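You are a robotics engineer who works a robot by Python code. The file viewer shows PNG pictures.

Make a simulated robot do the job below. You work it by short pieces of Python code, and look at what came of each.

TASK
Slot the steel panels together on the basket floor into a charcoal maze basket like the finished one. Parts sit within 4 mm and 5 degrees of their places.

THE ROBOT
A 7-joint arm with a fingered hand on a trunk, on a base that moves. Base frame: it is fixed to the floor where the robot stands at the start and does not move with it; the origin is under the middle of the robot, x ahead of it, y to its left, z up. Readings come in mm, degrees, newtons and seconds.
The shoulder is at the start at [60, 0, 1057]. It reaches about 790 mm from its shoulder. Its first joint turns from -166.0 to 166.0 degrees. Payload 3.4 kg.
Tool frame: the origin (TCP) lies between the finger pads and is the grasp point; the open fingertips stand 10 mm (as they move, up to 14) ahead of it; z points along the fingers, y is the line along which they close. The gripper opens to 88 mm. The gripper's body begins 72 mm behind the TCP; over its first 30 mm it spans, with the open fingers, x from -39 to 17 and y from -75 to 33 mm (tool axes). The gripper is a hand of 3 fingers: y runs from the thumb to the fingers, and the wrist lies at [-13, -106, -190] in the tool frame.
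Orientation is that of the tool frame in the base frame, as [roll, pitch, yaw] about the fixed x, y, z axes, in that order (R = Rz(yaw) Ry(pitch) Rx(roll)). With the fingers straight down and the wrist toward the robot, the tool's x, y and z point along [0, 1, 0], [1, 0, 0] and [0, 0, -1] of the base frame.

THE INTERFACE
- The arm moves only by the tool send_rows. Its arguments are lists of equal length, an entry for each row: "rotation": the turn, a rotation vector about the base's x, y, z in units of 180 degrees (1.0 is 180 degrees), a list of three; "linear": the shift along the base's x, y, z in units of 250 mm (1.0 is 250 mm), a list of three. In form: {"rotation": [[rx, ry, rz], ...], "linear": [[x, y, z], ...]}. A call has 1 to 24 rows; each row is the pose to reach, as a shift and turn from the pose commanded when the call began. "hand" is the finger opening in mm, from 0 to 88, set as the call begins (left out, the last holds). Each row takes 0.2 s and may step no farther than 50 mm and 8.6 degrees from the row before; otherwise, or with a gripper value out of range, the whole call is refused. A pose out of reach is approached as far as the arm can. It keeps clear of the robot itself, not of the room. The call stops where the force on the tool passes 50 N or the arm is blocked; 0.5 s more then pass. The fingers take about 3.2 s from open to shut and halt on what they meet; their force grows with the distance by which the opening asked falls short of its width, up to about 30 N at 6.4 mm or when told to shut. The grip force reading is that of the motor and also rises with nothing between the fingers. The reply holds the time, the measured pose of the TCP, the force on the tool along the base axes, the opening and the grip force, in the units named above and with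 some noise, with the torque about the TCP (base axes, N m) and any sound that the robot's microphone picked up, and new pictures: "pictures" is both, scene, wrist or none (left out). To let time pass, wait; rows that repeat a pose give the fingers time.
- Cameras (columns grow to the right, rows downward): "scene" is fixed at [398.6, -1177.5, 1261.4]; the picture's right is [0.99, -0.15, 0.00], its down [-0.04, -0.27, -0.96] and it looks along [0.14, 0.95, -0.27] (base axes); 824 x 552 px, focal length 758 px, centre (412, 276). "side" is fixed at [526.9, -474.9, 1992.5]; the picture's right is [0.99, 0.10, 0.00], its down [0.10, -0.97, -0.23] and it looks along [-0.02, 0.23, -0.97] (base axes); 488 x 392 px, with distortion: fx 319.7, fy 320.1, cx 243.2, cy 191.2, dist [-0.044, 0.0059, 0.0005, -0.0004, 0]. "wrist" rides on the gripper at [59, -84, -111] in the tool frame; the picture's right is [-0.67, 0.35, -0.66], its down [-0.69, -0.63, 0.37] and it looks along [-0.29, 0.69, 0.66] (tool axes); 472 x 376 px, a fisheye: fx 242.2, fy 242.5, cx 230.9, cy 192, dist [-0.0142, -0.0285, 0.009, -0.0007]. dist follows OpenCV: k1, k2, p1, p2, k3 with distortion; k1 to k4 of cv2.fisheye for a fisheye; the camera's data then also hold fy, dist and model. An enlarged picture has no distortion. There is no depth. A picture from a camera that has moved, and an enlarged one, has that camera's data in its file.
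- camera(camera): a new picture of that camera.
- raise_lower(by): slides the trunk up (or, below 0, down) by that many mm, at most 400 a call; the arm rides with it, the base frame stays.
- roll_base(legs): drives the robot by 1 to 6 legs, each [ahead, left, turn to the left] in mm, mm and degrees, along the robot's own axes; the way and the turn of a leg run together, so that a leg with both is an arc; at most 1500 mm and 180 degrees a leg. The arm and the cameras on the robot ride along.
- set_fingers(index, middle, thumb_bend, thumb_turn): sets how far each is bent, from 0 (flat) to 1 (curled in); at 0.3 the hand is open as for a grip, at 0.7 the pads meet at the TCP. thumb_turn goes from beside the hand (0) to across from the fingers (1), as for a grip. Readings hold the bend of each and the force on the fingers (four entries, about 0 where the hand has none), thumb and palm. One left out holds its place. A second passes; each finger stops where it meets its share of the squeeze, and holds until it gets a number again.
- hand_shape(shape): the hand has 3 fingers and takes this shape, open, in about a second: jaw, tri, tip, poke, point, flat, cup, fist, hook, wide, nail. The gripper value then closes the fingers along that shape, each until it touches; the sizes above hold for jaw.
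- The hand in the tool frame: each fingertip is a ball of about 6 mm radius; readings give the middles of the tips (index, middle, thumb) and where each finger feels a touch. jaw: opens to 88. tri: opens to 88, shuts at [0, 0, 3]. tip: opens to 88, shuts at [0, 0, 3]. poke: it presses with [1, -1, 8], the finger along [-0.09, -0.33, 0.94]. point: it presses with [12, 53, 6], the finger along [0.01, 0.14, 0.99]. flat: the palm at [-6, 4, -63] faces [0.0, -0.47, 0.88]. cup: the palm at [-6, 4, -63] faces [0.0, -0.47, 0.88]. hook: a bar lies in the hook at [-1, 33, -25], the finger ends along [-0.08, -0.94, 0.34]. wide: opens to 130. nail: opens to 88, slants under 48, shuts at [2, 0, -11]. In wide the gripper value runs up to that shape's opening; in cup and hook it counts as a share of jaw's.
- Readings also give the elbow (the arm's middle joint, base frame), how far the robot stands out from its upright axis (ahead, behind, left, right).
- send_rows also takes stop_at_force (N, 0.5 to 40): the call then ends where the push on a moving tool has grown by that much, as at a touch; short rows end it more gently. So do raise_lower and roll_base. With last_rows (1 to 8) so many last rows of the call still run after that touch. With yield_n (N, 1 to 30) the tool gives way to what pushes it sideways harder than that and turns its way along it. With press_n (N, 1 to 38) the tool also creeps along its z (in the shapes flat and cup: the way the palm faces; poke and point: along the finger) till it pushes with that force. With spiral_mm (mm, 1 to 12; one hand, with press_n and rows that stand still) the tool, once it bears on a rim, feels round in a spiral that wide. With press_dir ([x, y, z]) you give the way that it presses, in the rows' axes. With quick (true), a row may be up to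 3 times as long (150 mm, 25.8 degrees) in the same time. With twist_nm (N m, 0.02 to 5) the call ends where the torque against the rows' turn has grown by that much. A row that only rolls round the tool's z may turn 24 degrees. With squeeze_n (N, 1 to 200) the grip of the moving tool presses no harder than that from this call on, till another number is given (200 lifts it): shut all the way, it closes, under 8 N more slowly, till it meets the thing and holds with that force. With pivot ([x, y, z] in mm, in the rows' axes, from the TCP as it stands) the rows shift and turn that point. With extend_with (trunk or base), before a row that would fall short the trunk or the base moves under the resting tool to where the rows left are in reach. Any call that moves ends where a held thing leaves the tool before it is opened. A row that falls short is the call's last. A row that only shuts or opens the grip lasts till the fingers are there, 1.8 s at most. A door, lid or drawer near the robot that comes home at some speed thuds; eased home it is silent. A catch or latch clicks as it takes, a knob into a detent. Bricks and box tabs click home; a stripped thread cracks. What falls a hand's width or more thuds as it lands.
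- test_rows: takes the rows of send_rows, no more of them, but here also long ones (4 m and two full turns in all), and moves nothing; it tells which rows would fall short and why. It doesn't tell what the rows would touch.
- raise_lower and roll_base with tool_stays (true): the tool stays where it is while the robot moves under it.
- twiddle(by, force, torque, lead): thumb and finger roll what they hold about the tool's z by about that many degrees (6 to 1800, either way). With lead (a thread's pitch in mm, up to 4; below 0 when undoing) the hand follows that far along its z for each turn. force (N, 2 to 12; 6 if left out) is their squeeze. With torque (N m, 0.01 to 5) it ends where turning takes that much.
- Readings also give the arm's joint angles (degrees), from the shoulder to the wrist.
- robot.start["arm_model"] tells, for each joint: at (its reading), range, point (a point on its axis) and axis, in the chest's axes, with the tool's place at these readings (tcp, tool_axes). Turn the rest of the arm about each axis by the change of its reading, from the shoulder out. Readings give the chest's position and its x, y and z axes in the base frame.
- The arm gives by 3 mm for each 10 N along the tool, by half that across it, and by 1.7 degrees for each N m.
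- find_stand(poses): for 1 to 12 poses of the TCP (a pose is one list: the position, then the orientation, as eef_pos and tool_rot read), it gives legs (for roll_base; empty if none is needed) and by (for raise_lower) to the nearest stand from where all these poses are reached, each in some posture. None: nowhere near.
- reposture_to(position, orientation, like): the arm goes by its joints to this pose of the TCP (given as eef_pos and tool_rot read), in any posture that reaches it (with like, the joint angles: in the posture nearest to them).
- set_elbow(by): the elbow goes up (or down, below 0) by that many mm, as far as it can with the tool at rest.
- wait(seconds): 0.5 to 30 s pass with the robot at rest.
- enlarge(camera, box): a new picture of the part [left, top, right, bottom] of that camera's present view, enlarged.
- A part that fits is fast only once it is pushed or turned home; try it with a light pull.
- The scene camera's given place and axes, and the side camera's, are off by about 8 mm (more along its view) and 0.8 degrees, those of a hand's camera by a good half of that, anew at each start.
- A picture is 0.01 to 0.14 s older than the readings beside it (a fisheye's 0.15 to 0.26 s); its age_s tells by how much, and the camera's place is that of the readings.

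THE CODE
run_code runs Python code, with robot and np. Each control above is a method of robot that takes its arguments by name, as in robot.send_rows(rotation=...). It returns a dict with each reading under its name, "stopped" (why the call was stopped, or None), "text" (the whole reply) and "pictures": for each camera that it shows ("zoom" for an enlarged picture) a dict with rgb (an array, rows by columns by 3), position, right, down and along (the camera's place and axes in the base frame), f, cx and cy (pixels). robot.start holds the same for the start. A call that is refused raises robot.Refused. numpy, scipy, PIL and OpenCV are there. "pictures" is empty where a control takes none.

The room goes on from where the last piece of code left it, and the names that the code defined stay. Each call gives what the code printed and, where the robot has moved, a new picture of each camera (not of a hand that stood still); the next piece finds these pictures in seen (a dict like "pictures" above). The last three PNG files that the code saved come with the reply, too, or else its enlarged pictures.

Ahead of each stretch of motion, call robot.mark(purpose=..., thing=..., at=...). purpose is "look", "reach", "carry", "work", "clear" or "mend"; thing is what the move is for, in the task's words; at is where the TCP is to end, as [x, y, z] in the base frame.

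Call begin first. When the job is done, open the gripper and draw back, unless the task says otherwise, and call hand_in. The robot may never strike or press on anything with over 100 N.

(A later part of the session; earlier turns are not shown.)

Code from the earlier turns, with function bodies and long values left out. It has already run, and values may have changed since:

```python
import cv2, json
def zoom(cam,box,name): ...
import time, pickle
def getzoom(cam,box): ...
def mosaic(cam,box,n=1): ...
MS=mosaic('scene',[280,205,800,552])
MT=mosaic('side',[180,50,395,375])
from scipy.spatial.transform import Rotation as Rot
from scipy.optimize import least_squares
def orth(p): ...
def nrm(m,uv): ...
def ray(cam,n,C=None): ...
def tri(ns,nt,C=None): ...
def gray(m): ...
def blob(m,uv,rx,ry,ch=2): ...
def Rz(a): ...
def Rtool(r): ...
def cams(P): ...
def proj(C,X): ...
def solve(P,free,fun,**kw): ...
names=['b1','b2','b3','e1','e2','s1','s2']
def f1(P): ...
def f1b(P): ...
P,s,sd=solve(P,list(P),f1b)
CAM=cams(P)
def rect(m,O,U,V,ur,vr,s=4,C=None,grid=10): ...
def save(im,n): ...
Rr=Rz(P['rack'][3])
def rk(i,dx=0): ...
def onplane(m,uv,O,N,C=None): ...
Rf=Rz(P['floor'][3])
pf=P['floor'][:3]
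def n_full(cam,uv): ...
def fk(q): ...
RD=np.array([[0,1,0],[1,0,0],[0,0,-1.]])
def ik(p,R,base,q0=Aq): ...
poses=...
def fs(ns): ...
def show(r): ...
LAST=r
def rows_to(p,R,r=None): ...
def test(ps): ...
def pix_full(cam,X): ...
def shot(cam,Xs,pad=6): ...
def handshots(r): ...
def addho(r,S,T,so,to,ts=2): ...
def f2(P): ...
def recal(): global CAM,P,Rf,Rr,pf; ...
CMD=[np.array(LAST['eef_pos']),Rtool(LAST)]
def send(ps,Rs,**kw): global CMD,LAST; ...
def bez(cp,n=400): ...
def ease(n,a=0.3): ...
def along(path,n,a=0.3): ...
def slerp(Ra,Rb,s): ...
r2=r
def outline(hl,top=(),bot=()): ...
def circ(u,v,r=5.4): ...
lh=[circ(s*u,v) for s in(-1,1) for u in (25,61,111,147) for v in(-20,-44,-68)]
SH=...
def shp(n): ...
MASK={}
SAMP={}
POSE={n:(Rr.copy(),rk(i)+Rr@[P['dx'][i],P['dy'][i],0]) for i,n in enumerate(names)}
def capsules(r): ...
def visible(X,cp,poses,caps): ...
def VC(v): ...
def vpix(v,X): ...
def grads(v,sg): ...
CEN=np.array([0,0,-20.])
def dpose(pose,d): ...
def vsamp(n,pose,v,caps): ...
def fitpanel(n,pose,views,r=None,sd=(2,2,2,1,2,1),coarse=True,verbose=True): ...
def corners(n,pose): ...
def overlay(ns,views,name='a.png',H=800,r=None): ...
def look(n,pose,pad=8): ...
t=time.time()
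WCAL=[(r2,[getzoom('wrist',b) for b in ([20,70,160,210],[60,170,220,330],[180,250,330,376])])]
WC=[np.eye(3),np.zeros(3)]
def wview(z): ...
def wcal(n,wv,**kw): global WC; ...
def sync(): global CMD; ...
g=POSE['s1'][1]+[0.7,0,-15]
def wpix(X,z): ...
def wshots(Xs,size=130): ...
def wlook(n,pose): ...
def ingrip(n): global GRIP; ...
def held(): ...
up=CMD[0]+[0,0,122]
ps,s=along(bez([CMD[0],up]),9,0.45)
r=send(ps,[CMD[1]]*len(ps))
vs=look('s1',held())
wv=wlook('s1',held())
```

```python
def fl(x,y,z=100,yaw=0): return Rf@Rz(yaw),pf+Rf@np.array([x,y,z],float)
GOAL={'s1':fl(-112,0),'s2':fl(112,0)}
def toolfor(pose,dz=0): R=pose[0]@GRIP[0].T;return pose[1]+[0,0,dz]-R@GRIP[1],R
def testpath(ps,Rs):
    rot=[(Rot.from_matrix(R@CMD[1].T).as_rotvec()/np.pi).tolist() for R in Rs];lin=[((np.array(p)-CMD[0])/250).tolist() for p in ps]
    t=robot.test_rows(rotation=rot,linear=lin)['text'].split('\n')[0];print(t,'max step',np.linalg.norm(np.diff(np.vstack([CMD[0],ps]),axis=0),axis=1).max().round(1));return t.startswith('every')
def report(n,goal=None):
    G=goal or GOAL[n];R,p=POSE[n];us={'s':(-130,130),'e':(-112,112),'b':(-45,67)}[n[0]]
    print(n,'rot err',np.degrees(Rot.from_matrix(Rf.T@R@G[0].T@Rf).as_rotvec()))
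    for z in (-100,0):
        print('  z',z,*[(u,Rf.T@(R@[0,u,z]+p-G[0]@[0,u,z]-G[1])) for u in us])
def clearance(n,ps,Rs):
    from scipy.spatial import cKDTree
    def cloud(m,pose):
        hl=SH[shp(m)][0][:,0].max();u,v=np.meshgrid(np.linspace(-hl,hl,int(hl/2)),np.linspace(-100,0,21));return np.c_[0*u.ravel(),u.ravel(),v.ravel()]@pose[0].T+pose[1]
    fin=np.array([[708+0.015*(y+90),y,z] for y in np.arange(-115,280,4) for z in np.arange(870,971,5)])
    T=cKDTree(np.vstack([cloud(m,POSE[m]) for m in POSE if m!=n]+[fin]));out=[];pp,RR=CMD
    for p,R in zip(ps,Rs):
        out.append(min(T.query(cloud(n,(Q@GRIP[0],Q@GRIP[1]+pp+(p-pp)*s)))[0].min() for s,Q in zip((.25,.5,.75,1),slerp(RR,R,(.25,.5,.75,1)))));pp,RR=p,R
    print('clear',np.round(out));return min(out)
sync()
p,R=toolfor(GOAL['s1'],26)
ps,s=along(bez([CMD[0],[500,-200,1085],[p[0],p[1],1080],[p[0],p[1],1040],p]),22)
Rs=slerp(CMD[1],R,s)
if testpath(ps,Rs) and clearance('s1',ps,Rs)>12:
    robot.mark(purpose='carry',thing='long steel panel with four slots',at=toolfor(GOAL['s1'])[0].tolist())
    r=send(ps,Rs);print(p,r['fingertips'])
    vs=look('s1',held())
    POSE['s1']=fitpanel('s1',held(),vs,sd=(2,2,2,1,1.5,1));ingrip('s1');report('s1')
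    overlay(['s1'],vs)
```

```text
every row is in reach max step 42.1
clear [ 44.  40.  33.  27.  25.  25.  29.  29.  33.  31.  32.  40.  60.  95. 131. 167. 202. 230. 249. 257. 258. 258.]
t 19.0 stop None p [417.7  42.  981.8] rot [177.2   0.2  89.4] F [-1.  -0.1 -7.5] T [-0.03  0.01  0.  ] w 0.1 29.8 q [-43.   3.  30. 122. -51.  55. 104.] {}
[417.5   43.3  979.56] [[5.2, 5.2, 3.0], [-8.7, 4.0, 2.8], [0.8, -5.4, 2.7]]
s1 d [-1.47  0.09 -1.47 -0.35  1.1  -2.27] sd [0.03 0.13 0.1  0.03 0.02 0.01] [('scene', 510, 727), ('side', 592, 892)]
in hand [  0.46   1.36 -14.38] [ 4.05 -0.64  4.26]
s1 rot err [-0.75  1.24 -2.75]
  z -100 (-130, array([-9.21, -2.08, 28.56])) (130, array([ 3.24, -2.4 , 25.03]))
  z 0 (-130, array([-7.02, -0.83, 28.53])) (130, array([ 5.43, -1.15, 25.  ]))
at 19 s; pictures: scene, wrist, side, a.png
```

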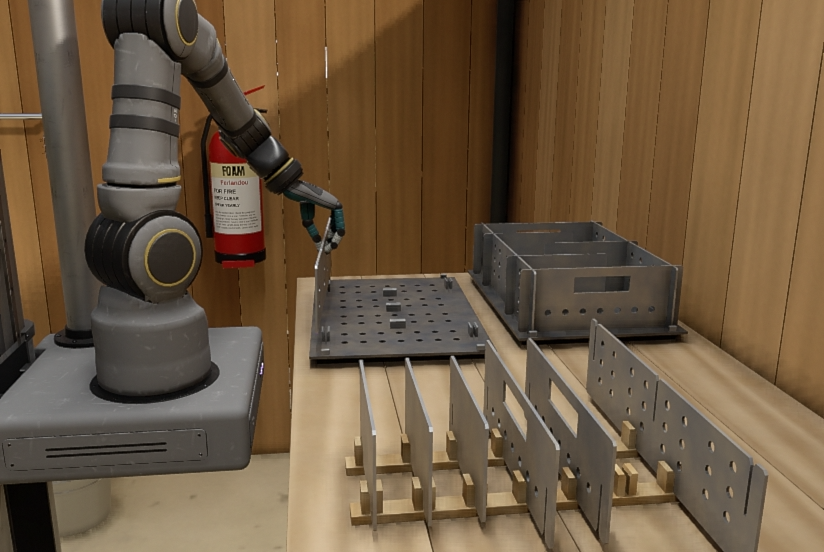

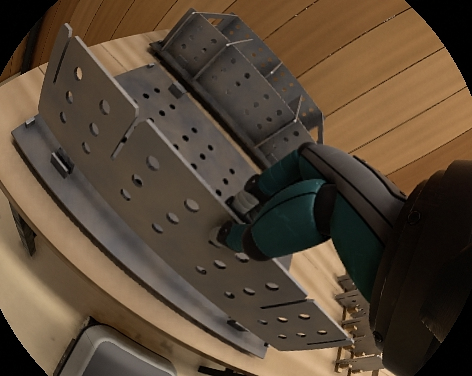

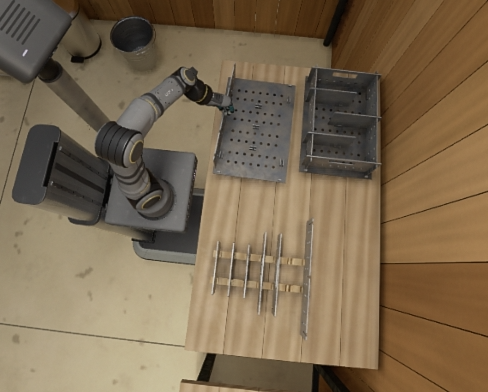

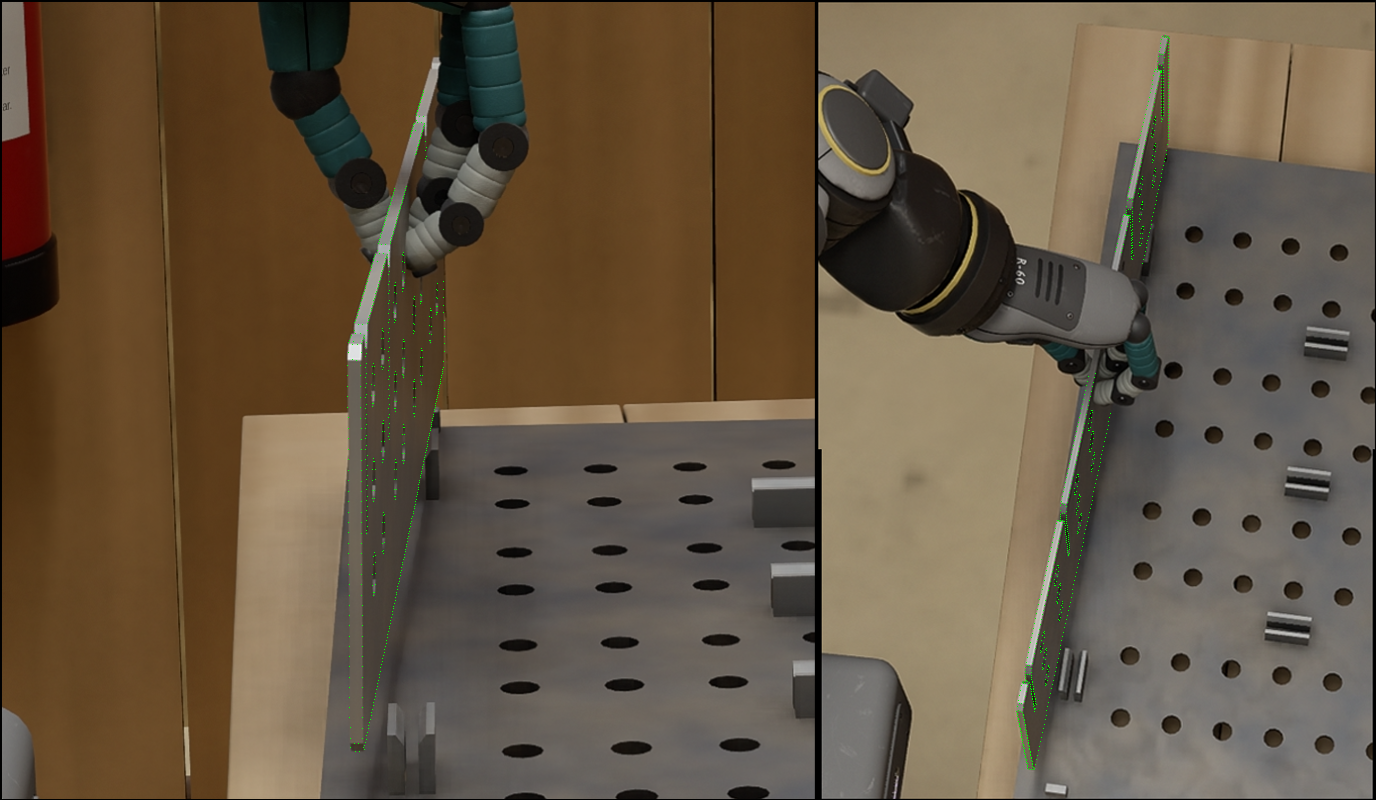

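```python
def corr(n,dz,goal=None,off=(0,0,0)):
    G=goal or GOAL[n];R,p=POSE[n];Q=G[0]@R.T;pe=np.array(LAST['eef_pos'])
    return CMD[0]+(G[1]+[0,0,dz]+Rf@np.array(off,float)+Q@(pe-p))-pe,Q@CMD[1]
def line(p,R,n,a=0.3,**kw):
    s=ease(n,a);return send([CMD[0]+(p-CMD[0])*x for x in s],slerp(CMD[1],R,s),**kw)
def measure(n,sd=(1,1,1,.5,1,1),ov=True):
    global vs
    vs=look(n,held());POSE[n]=fitpanel(n,held(),vs,sd=sd);ingrip(n);report(n)
    if ov: overlay([n],vs)
r=line(*corr('s1',21),4);print(r['fingertips'])
measure('s1')
```

```text
t 20.4 stop None p [420.1  42.9 976.7] rot [175.8  -0.5  92.2] F [-0.6 -0.3 -8. ] T [-0.01  0.01  0.02] w 0.1 30.0 q [-43.   3.  30. 124. -54.  51. 105.] {}
[[5.2, 5.2, 3.0], [-8.7, 4.0, 2.8], [0.8, -5.4, 2.7]]
s1 d [ 0.35  1.15 -0.4  -0.26  0.71  0.42] sd [0.02 0.12 0.11 0.04 0.03 0.01] [('scene', 508, 824), ('side', 623, 893)]
in hand [  1.65   2.01 -13.93] [ 4.77 -0.86  3.83]
s1 rot err [-0.24  0.58  0.47]
  z -100 (-130, array([ 1.85,  0.65, 21.83])) (130, array([-0.27,  0.64, 20.76]))
  z 0 (-130, array([ 2.86,  1.07, 21.82])) (130, array([ 0.74,  1.06, 20.75]))
at 20 s; pictures: scene, wrist, side, a.png
```

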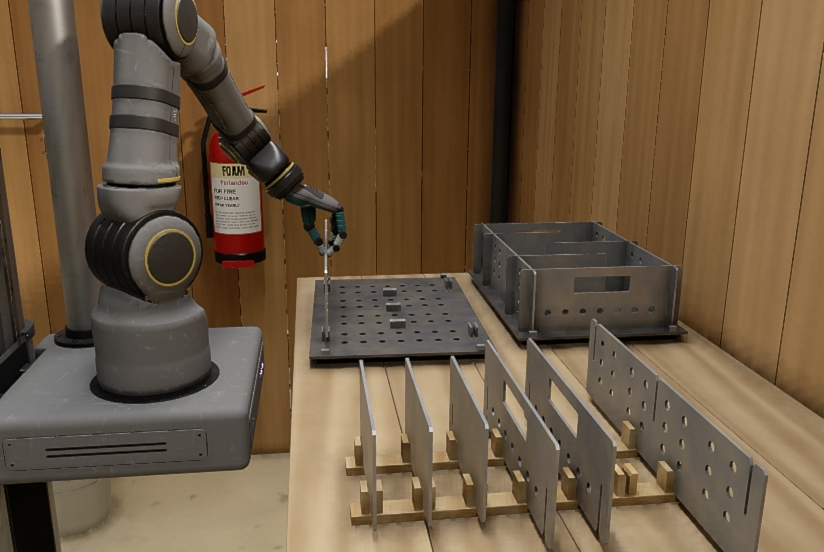

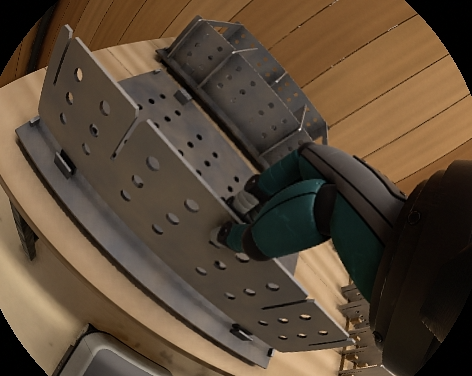

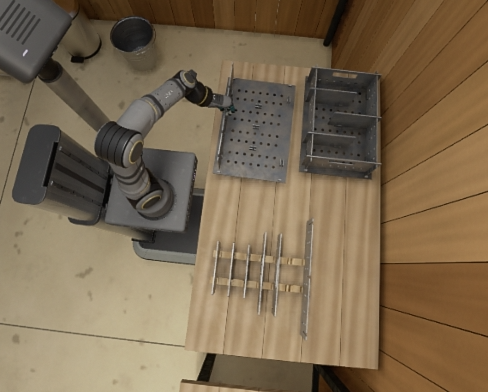

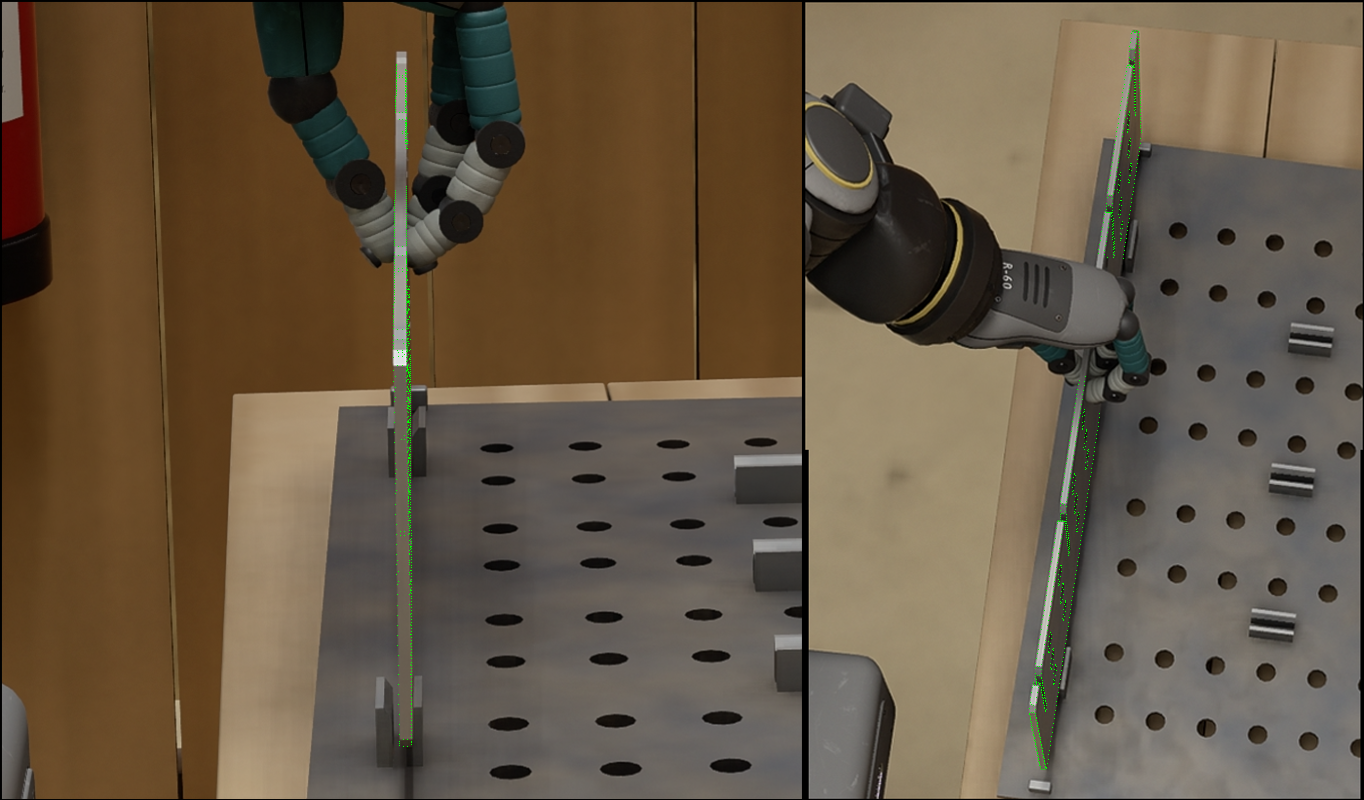

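```python
def insert(n,zs,f=12,**kw):
    pr=[corr(n,z,**kw) for z in zs]
    return send([a for a,b in pr],[b for a,b in pr],stop_at_force=f)
r=insert('s1',[19.5,17,14,10,6,2,-1,-3]);print(r['fingertips'])
measure('s1')
```

```text
t 22.6 stop None p [417.7  44.  952.7] rot [175.   -0.8  91.9] F [-0.5  0.9  0.1] T [-0.03  0.04  0.  ] w 0.1 30.2 q [-44.   6.  30. 126. -60.  51. 112.] {}
[[5.2, 5.2, 3.0], [-8.7, 4.0, 2.8], [0.8, -5.4, 2.7]]
s1 d [ 0.64 -1.59  2.81 -0.09  0.13 -0.26] sd [0.02 0.12 0.13 0.04 0.02 0.01] [('scene', 472, 804), ('side', 627, 902)]
in hand [  0.08   2.82 -16.69] [ 4.91 -0.95  4.09]
s1 rot err [ 0.03 -0.06 -0.11]
  z -100 (-130, array([-0.28,  0.47,  0.05])) (130, array([0.21, 0.47, 0.17]))
  z 0 (-130, array([-0.39,  0.42,  0.05])) (130, array([0.1 , 0.42, 0.17]))
at 23 s; pictures: scene, wrist, side, a.png
```

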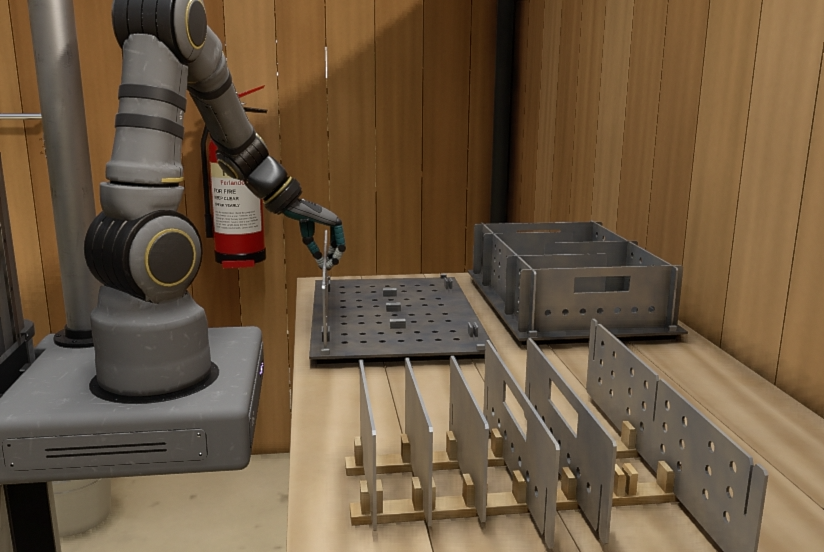

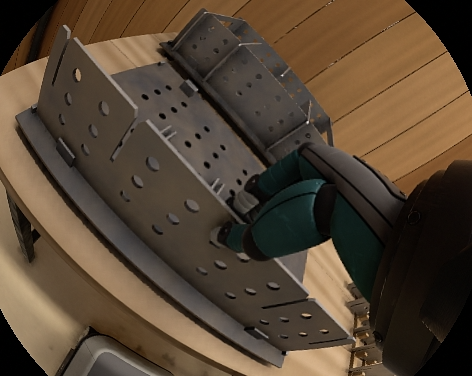

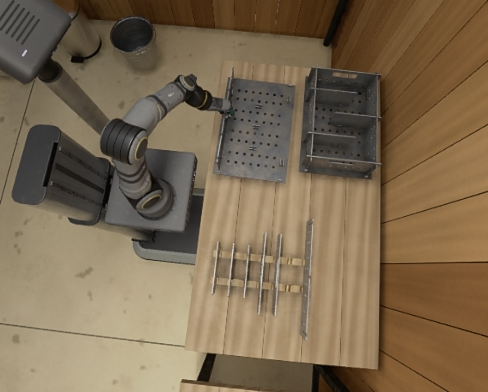

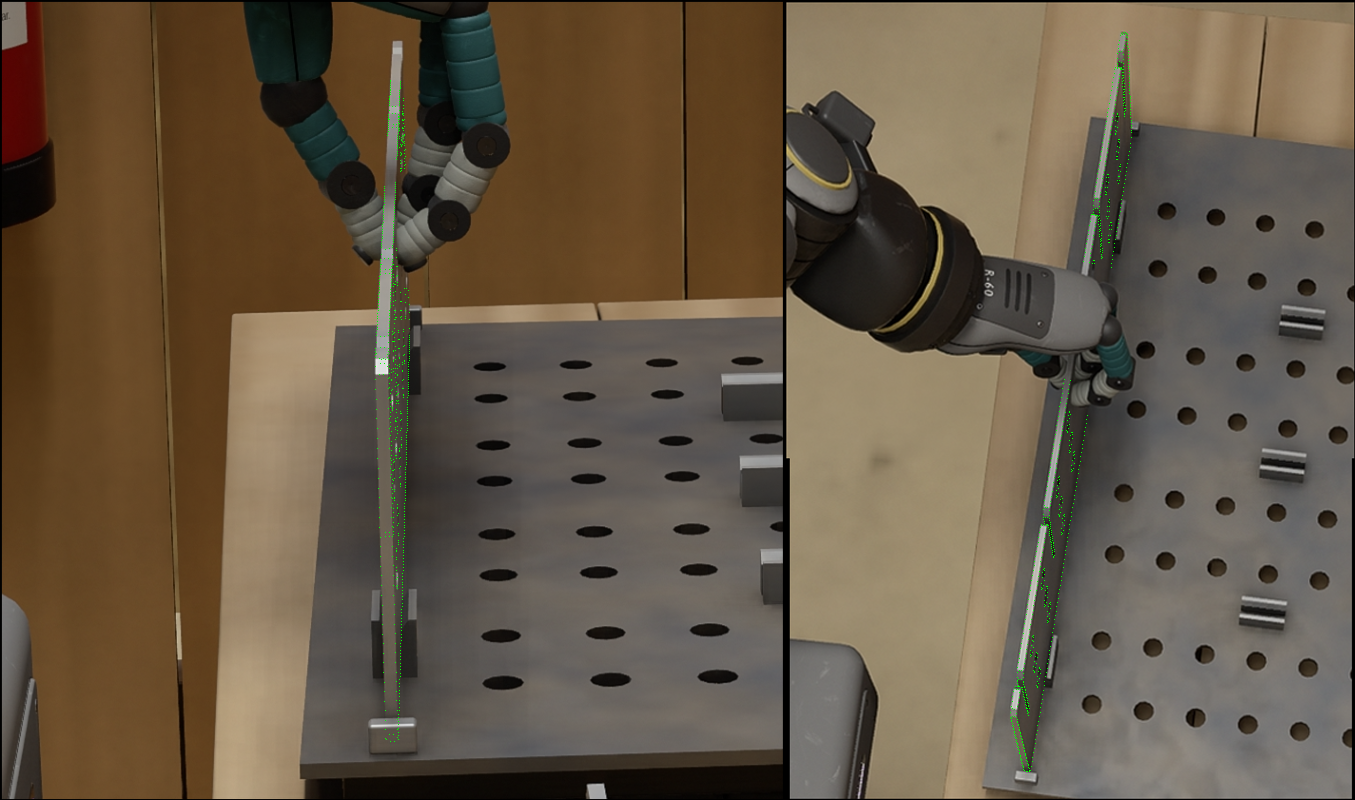

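```python
Rc,pc=wview(WCAL[0][1][0])['C'];d=P['hn'][2];Rt=Rot.from_rotvec(np.radians(d[3:])).as_matrix()@Rtool(r2);pt=np.array(r2['eef_pos'])+d[:3]
HE=(Rc@Rt,Rt.T@(pc-pt));print(HE[1])
def localize(n,setcmd=True):
    global CMD,wv
    wv=wlook(n,POSE[n]);pw=fitpanel(n,POSE[n],wv,sd=(2,2,2,.4,.4,.4));Q=POSE[n][0]@pw[0].T
    Rc,pc=wv[0]['C'];Rc=Rc@Q.T;pc=Q@(pc-pw[1])+POSE[n][1]
    Rt=Rc.T@HE[0];pt=pc-Rt@HE[1]
    print('true tool',pt,Rot.from_matrix(Rt).as_euler('xyz',degrees=True),'minus cmd',pt-CMD[0],np.degrees(Rot.from_matrix(Rt@CMD[1].T).as_rotvec()),'minus reading',pt-LAST['eef_pos'])
    if setcmd: CMD=[pt,Rt]
    return pt,Rt
robot.mark(purpose='clear',thing='long steel panel with four slots',at=(CMD[0]+[0,0,50]).tolist())
r=send([CMD[0]],[CMD[1]],hand=24)
vs=look('s1',POSE['s1']);POSE['s1']=fitpanel('s1',POSE['s1'],vs,sd=(1,1,.5,.2,1,.2));report('s1')
localize('s1')
def arch(a,b,top,up=30,down=15):
    a1=a+[0,0,up];b1=b+[0,0,down]
    return np.vstack([bez([a,a1]),bez([a1,[a[0],a[1],top],[b[0],b[1],top],b1])[1:],bez([b1,b])[1:]])
def timed(path,vmax=44,acc=9,v0=5,v1=4,slow=()):
    L=np.r_[0,np.cumsum(np.linalg.norm(np.diff(path,axis=0),axis=1))];l=np.linspace(0,L[-1],2000)
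    v=np.minimum(vmax,np.minimum(np.sqrt(v0**2+2*acc*l),np.sqrt(v1**2+2*acc*(L[-1]-l))))
    t=np.r_[0,np.cumsum(np.diff(l)/((v[1:]+v[:-1])/2))];n=int(np.ceil(t[-1]));d=np.interp(np.arange(1,n+1)/n*t[-1],t,l)
    return np.array([np.interp(d,L,path[:,i]) for i in range(3)]).T,d
def ramp(d,a,b): x=np.clip((d-a)/(b-a),0,1);return x
tgt=POSE['s2'][1]+[0,0,22]
ps,d=timed(arch(CMD[0],tgt,1050,30,5));Rs=slerp(CMD[1],Rr@RD,ramp(d,35,d[-1]-10));print(len(ps))
if testpath(ps,Rs):
    robot.mark(purpose='reach',thing='long steel panel with three slots',at=(POSE['s2'][1]+[0,0,-15]).tolist())
    r=send(ps,Rs)
    localize('s2');print(POSE['s2'][1])
    vs=look('s1',POSE['s1']);POSE['s1']=fitpanel('s1',POSE['s1'],vs,sd=(1,1,.5,.2,1,.2));report('s1')
    print(test([poses['s2g'],poses['s2u'],([643,35,1075],-2),poses['s2p']]))
```

```text
[  57.68  -91.37 -117.41]
t 24.8 stop None p [419.2  43.5 955.8] rot [175.   -0.8  91.9] F [1.  0.  0.2] T [ 0.02 -0.03  0.  ] w 22.1 0.1 q [-44.   6.  30. 126. -60.  51. 112.] {}
s1 d [-0.    0.46 -1.42  0.49  0.08 -0.01] sd [0.03 0.19 0.26 0.07 0.03 0.01] [('scene', 512, 992), ('side', 617, 908)]
s1 rot err [ 0.52  0.02 -0.12]
  z -100 (-130, array([-0.42,  1.62, -2.48])) (130, array([ 0.12,  1.61, -0.13]))
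  z 0 (-130, array([-0.38,  0.72, -2.49])) (130, array([ 0.15,  0.71, -0.13]))
s1 d [-1.55 -0.84  3.75 -0.41  0.15  0.04] sd [0.03 0.04 0.04 0.02 0.02 0.01] [('wrist', 243, 283), ('wrist', 248, 285), ('wrist', 259, 268), ('wrist', 366, 424)]
true tool [421.34  44.15 951.12] [174.8   -1.11  91.8 ] minus cmd [4.38 0.68 1.64] [ 0.06 -0.36 -0.39] minus reading [ 2.14  0.65 -4.68]
20
every row is in reach max step 42.7
t 29.9 stop None p [ 740.8 -492.2  985.4] rot [-180.     0.5   90.1] F [-0.4  0.2  0.5] T [ 0.03 -0.01 -0.02] w 22.5 0.1 q [  1.  43. -42.  73.  60.  50. -59.] {}
s2 d [-0.57  1.32  2.31  0.15  0.08 -0.04] sd [0.03 0.04 0.06 0.02 0.02 0.01] [('wrist', 306, 352), ('wrist', 356, 412), ('wrist', 314, 362), ('wrist', 264, 376)]
true tool [ 744.33 -492.16  982.56] [179.95   0.62  90.19] minus cmd [-0.67 -3.96  0.1 ] [-0.62 -0.05  0.34] minus reading [ 3.53  0.04 -2.84]
[ 745.   -488.19  960.46]
s1 d [ 0.12 -0.56  1.43 -0.5   0.04  0.02] sd [0.02 0.12 0.1  0.03 0.03 0.01] [('scene', 547, 1039), ('side', 751, 1056)]
s1 rot err [ 0.02  0.06 -0.1 ]
  z -100 (-130, array([-0.3 ,  0.35,  0.07])) (130, array([0.14, 0.35, 0.18]))
  z 0 (-130, array([-0.2 ,  0.31,  0.07])) (130, array([0.24, 0.31, 0.18]))
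every row is in reach
fingertips at the last pose, as now bent (base frame): [[662.0, 41.0, 949.0], [661.0, 27.0, 949.0], [625.0, 38.0, 949.0]]
at 30 s; pictures: scene, wrist, side, 181_zoom.png, 182_zoom.png, 183_zoom.png
```

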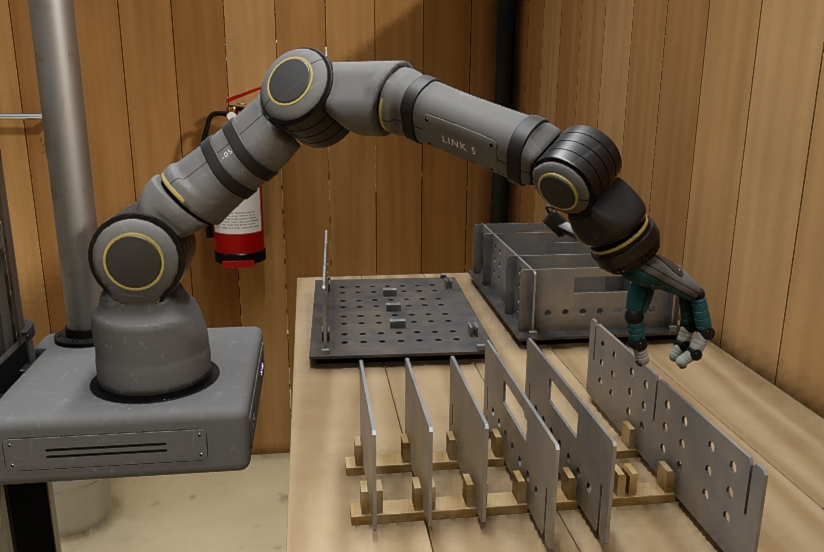

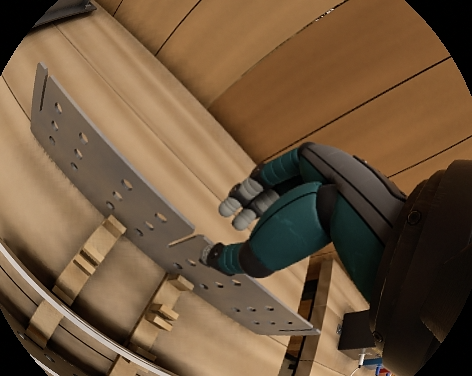

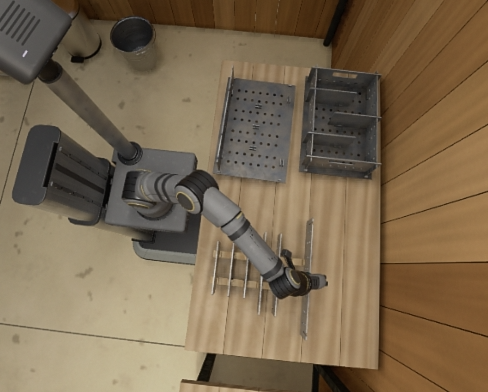

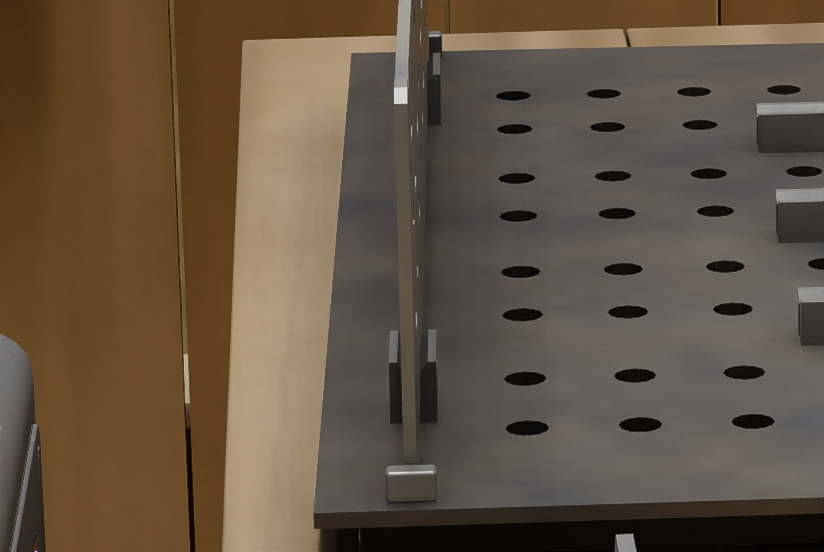

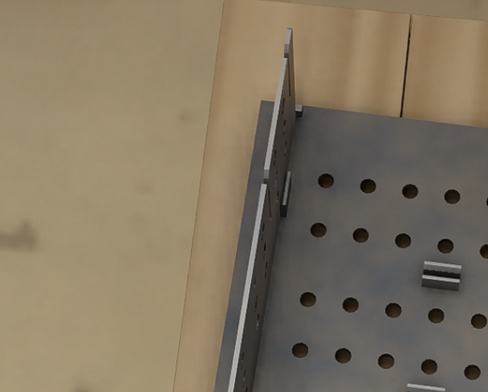

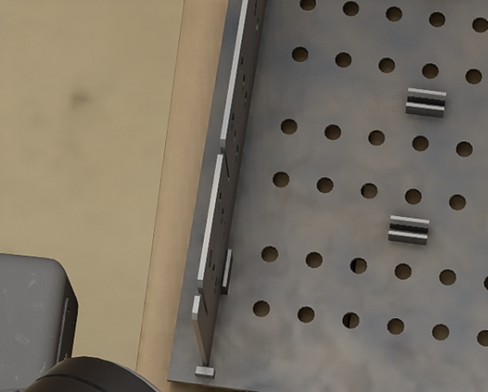

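```python
def grasp(n,depth,u=-0.3,Rg=None):
    global GRIP
    Rg=Rr@RD if Rg is None else Rg
    g=POSE[n][1]+Rr@[0.4,u,-depth];a=CMD[0]
    h=a[2]-g[2]
    ps=[np.r_[a[:2]+(g[:2]-a[:2])*s,a[2]-h*z] for s,z in ((0.45,0.1),(0.9,0.35),(1,0.68),(1,0.92),(1,1))]
    r=send(ps,slerp(CMD[1],Rg,(0.45,0.9,1,1,1)))
    if r['stopped'] or np.linalg.norm(r['force'])>4: return False
    r=send([g],[CMD[1]],hand=0);print(r['fingertips'],r['finger forces'],r.get('touch'))
    ingrip(n)
    return (not r['stopped']) and np.linalg.norm(r['force'])<6 and min(r['finger forces'][:2])>5
def heldc(): return CMD[1]@GRIP[0],CMD[1]@GRIP[1]+CMD[0]
if grasp('s2',15):
    up=CMD[0]+[0,0,122]
    robot.mark(purpose='carry',thing='long steel panel with three slots',at=toolfor(GOAL['s2'])[0].tolist())
    ps,s=along(bez([CMD[0],up]),8,0.45)
    r=send(ps,[CMD[1]]*len(ps));print(r['fingertips'],r['finger forces'])
    measure('s2',sd=(1.5,1.5,2,2,2,2))
```

```text
t 31.3 stop None p [ 742.6 -487.8  944.6] rot [-179.9   -0.1   89.7] F [ 0.7 -0.2 -0.6] T [-0.01  0.03  0.01] w 22.5 0.1 q [  2.  45. -38.  77.  64.  45. -63.] {}
t 33.2 stop None p [ 742.5 -487.2  944.3] rot [180.   -0.2  89.8] F [1.4 1.5 0.2] T [-0.01 -0.03  0.03] w 0.0 30.4 q [  2.  45. -38.  76.  64.  45. -63.] {}
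[[5.2, 4.3, 3.3], [-10.6, 5.1, 3.1], [-0.9, -4.6, 1.6]] [17.4, 11.2, 0.0, 0.0, 30.7, 0.0] [[5.3, 2.3, 2.9], [-10.1, 2.3, 2.8], [1.1, -0.7, 1.6]]
in hand [ -0.93   2.5  -16.16] [ 0.06 -0.18 -0.04]
t 35.8 stop None p [ 742.6 -487.2 1065.8] rot [-179.9   -0.2   89.7] F [ 0.9  0.6 -7.8] T [0.01 0.   0.  ] w 0.0 29.5 q [  1.  40. -46.  62.  54.  61. -48.] {}
[[5.2, 4.3, 3.3], [-10.6, 5.1, 3.1], [-0.4, -3.8, 1.8]] [17.5, 9.9, 0.0, 0.1, 30.2, 0.0]
s2 d [-0.73 -0.42  0.76 -0.02  1.66 -1.51] sd [0.03 0.05 0.02 0.01 0.02 0.01] [('scene', 897, 969), ('side', 673, 743)]
in hand [ -1.35   2.36 -16.91] [ 1.72 -0.2   1.46]
s2 rot err [-0.03  1.82  0.36]
  z -100 (-130, array([ 118.88, -519.74,  113.35])) (130, array([ 117.25, -519.74,  113.22]))
  z 0 (-130, array([ 122.06, -519.67,  113.3 ])) (130, array([ 120.43, -519.67,  113.17]))
at 36 s; pictures: scene, wrist, side, a.png
```

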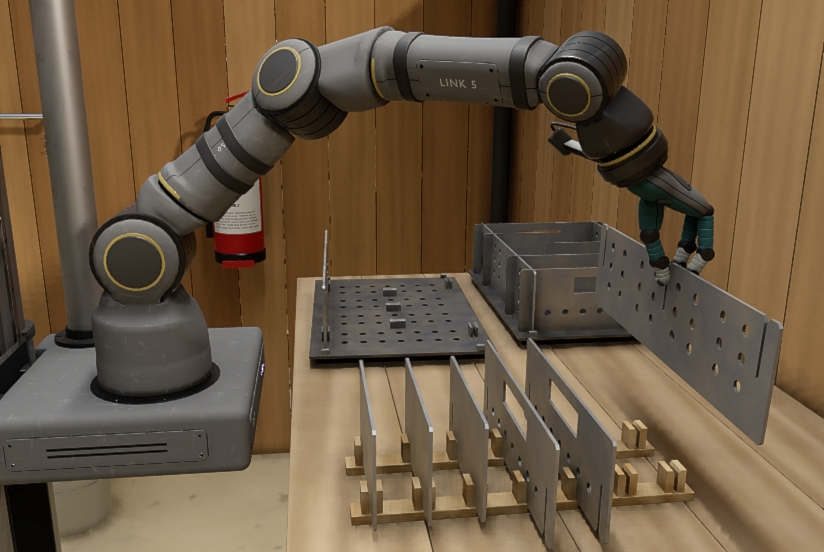

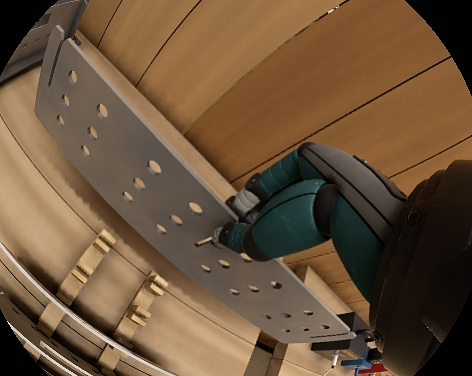

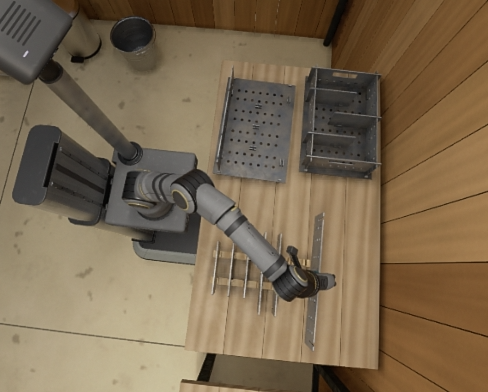

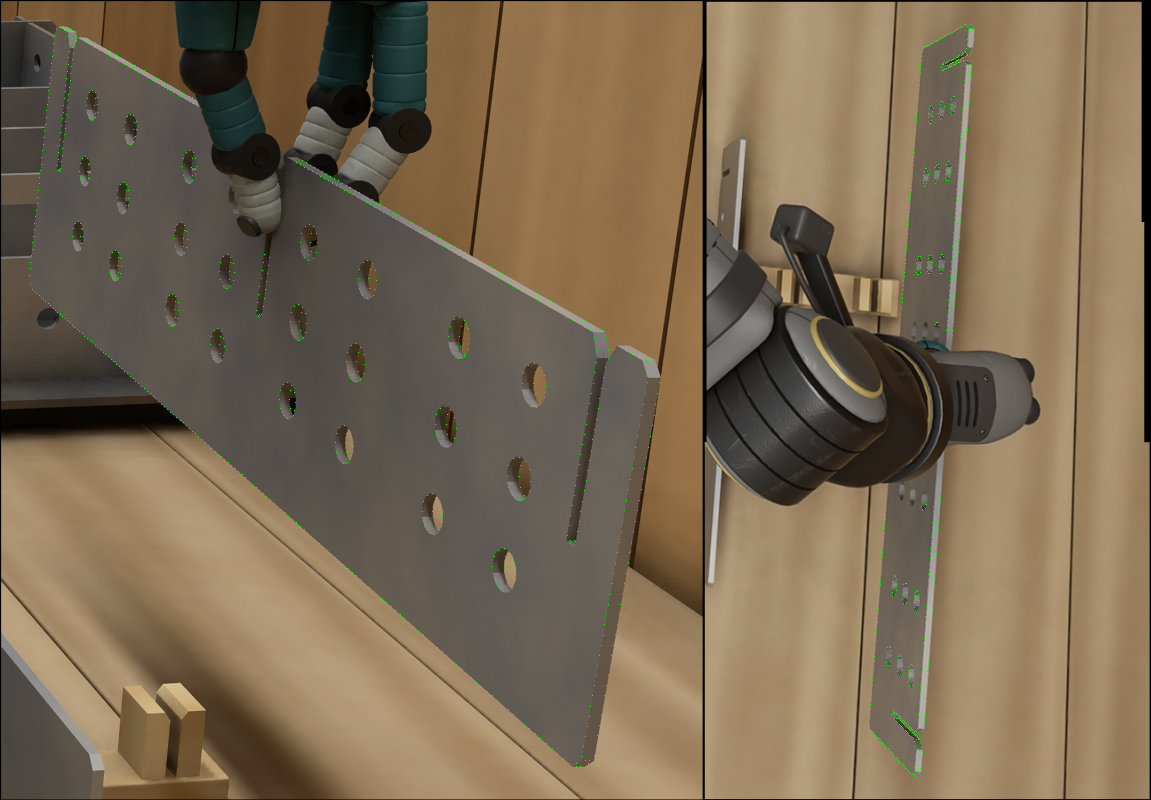

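```python
p,R=corr('s2',25)
ps,d=timed(bez([CMD[0],[630,-400,1090],[p[0],p[1],1085],[p[0],p[1],1060],p]),vmax=40,acc=6,v0=4)
Rs=slerp(CMD[1],R,ramp(d,0,d[-1]-30));print(len(ps))
if testpath(ps,Rs) and clearance('s2',ps,Rs)>12:
    r=send(ps,Rs)
    measure('s2',sd=(2,2,2,1,1.5,1.5))
```

```text
21
every row is in reach max step 38.7
clear [95. 87. 77. 67. 58. 51. 45. 42. 39. 37. 36. 34. 40. 59. 60. 60. 60. 60. 60. 60. 60.]
t 41.1 stop None p [641.6  37.7 979.6] rot [178.8  -0.3  89.4] F [ 0.  -1.  -8.7] T [ 0.01 -0.03  0.01] w 0.0 30.1 q [-75.  34. -43.  88.  -4.  36.  46.] {}
s2 d [-0.88  1.57 -2.15  0.91  0.82  1.68] sd [0.03 0.13 0.05 0.02 0.02 0.01] [('scene', 704, 759), ('side', 585, 771)]
in hand [ -0.09   1.74 -14.76] [ 2.53  0.74 -0.2 ]
s2 rot err [1.02 1.34 1.73]
  z -100 (-130, array([ 1.43,  4.17, 22.61])) (130, array([-6.37,  4.01, 27.34]))
  z 0 (-130, array([ 3.8 ,  2.42, 22.56])) (130, array([-4.  ,  2.26, 27.3 ]))
at 41 s; pictures: scene, wrist, side, a.png
```

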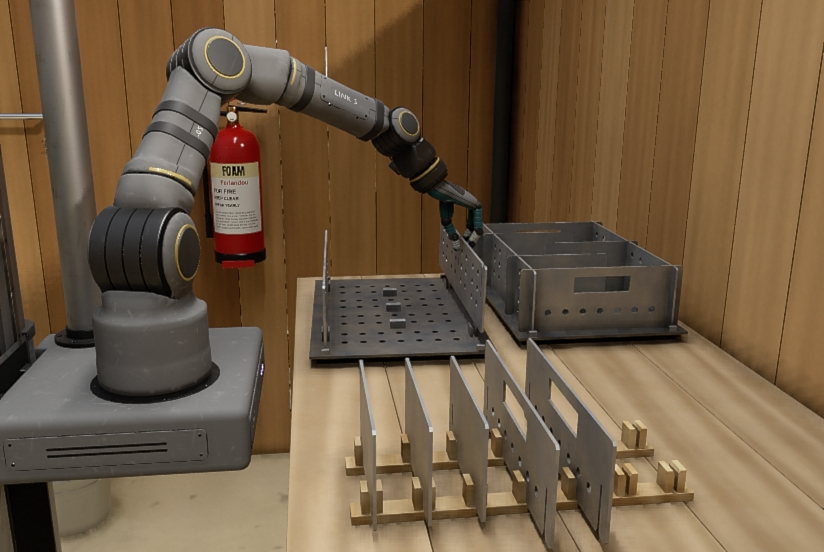

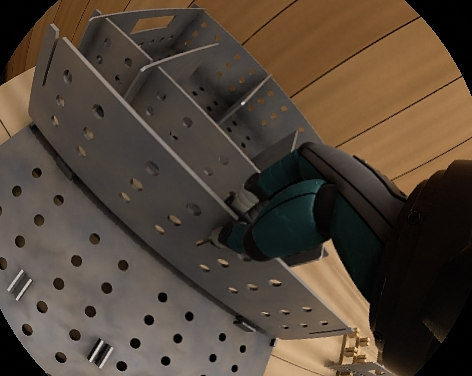

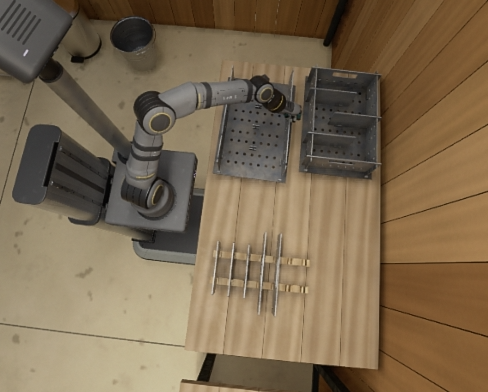

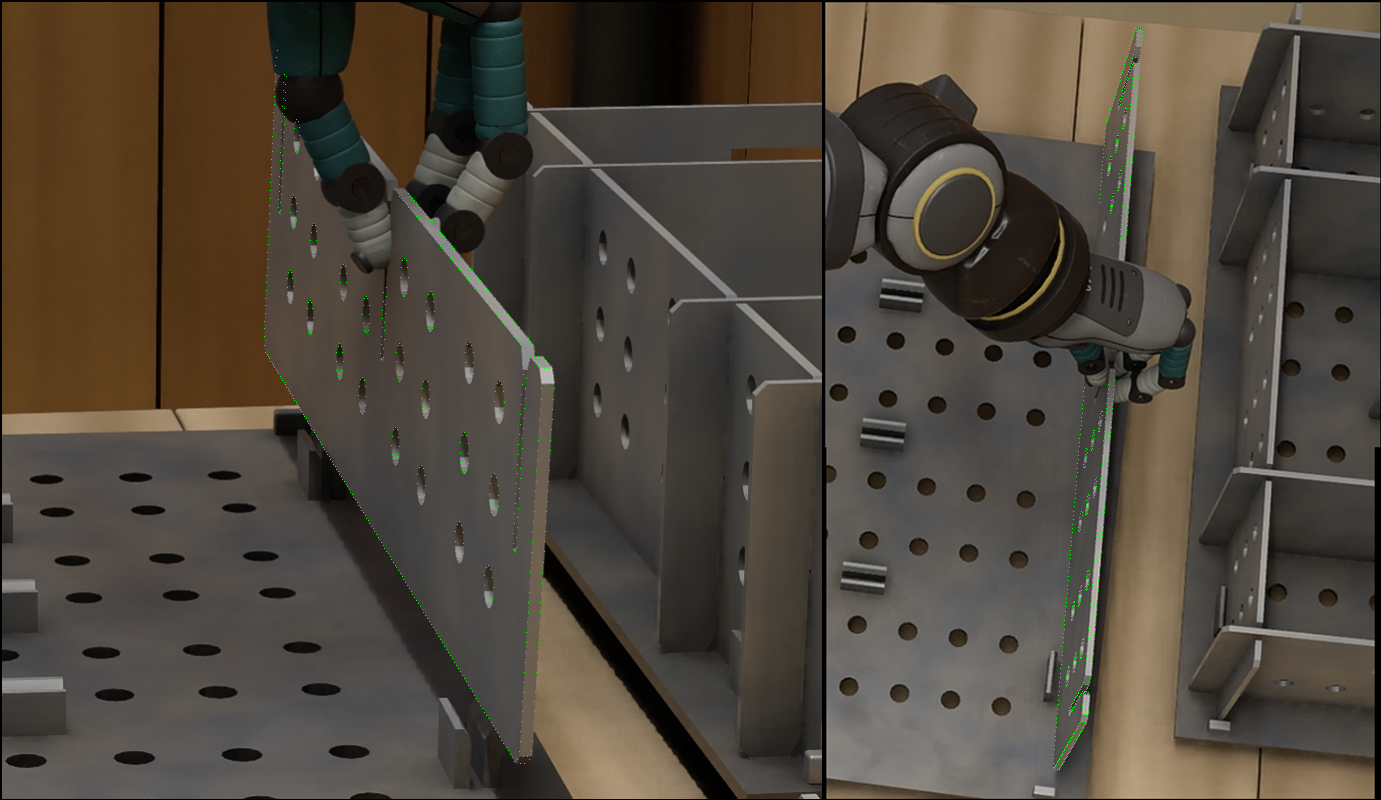

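```python
def boterr(n):
    G=GOAL[n];R,p=POSE[n];us={'s':(-130,130),'e':(-112,112),'b':(-45,67)}[n[0]]
    return np.array([Rf.T@(R@[0,u,-100]+p-G[0]@[0,u,-100]-G[1]) for u in us])
r=line(*corr('s2',21),4)
measure('s2')
if np.abs(boterr('s2')[:,:2]).max()<2.6:
    r=insert('s2',[19.5,17,14,10,6,2,-1,-3])
    measure('s2')
```

```text
t 42.3 stop None p [642.4  36.4 975.1] rot [176.8   0.5  87.5] F [ 0.3  0.8 -8.4] T [ 0.02  0.   -0.02] w 0.0 29.9 q [-78.  35. -46.  89.  -6.  35.  51.] {}
s2 d [-0.59  0.88 -0.08 -0.54  0.75 -2.48] sd [0.06 0.38 0.12 0.03 0.02 0.01] [('scene', 609, 689), ('side', 384, 796)]
in hand [  0.97   1.4  -14.71] [3.3  0.15 2.26]
s2 rot err [-0.28  0.09 -2.64]
  z -100 (-130, array([-6.25,  1.95, 21.04])) (130, array([ 5.71,  1.67, 19.74]))
  z 0 (-130, array([-6.07,  2.44, 21.04])) (130, array([ 5.89,  2.16, 19.74]))
at 42 s; pictures: scene, wrist, side, a.png
```

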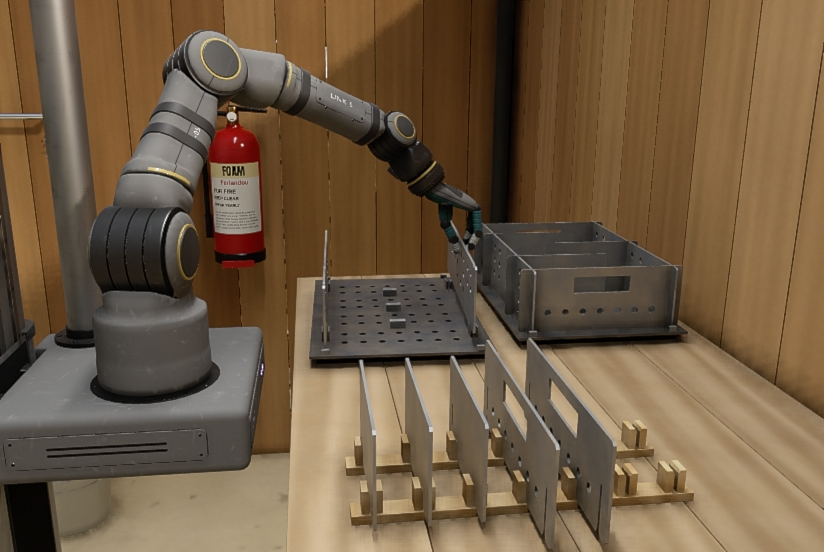

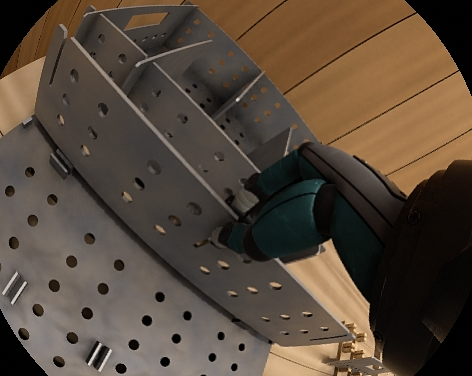

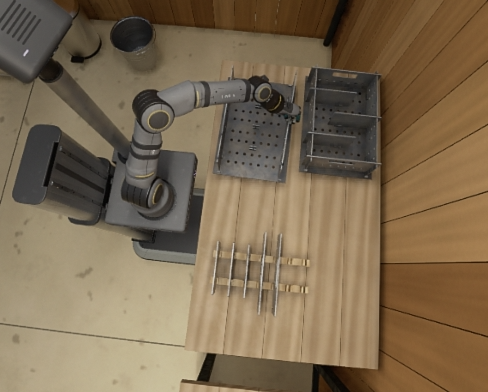

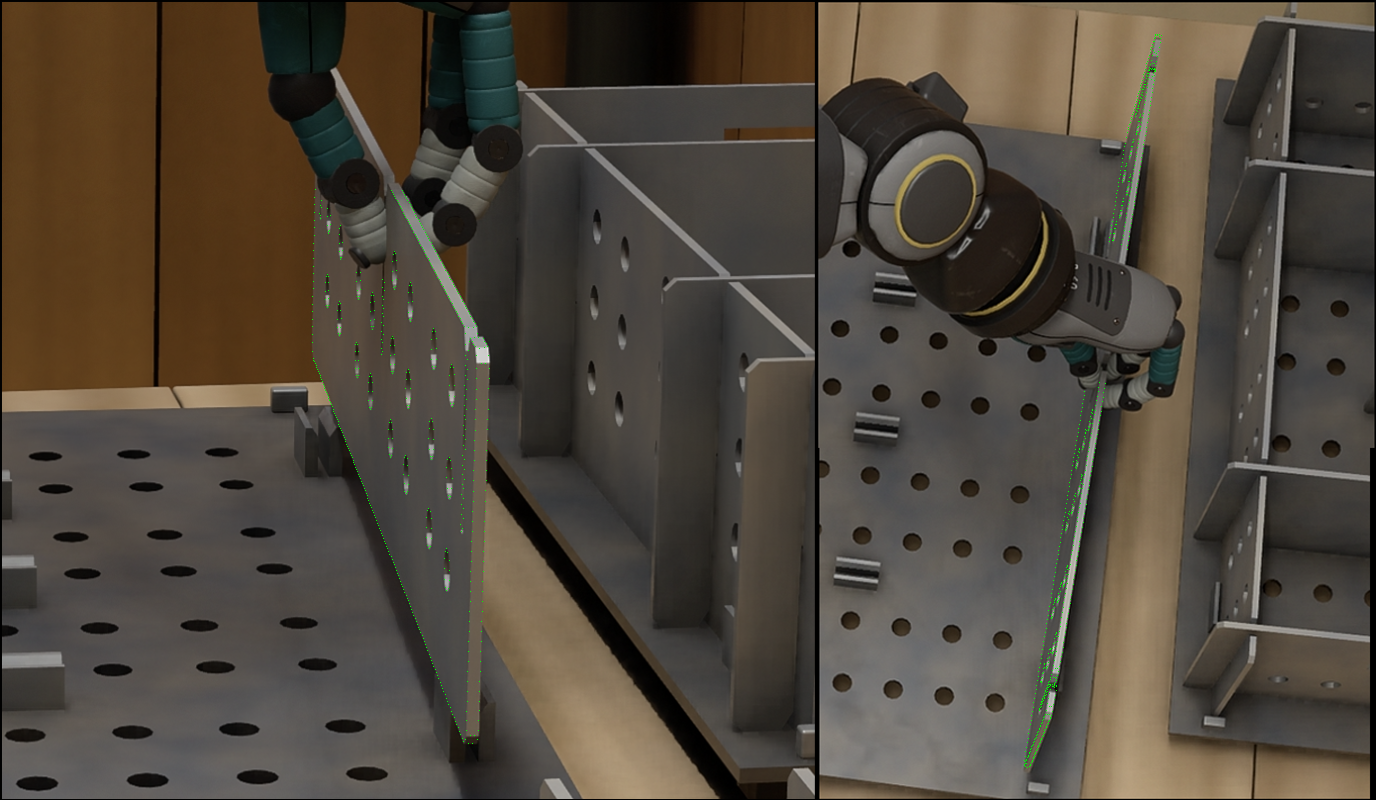

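```python
for i in range(2): measure('s2',sd=(1,1,1,.5,1,2))
```

```text
s2 d [ 0.09  0.77 -0.19  0.01  0.01  0.01] sd [0.04 0.32 0.1  0.03 0.02 0.01] [('scene', 602, 687), ('side', 402, 794)]
in hand [  1.74   1.51 -14.51] [3.31 0.16 2.25]
s2 rot err [-0.28  0.1  -2.63]
  z -100 (-130, array([-6.11,  2.72, 20.82])) (130, array([ 5.81,  2.44, 19.56]))
  z 0 (-130, array([-5.93,  3.2 , 20.82])) (130, array([ 5.99,  2.92, 19.56]))
s2 d [-0.2  -1.75  0.44 -0.01 -0.01 -0.01] sd [0.05 0.4  0.11 0.02 0.02 0.01] [('scene', 615, 690), ('side', 386, 795)]
in hand [ -0.     1.26 -14.96] [3.3  0.16 2.26]
s2 rot err [-0.28  0.09 -2.64]
  z -100 (-130, array([-6.4 ,  0.98, 21.29])) (130, array([ 5.56,  0.7 , 20.  ]))
  z 0 (-130, array([-6.24,  1.47, 21.29])) (130, array([ 5.73,  1.19, 20.  ]))
at 42 s; pictures: a.png
```

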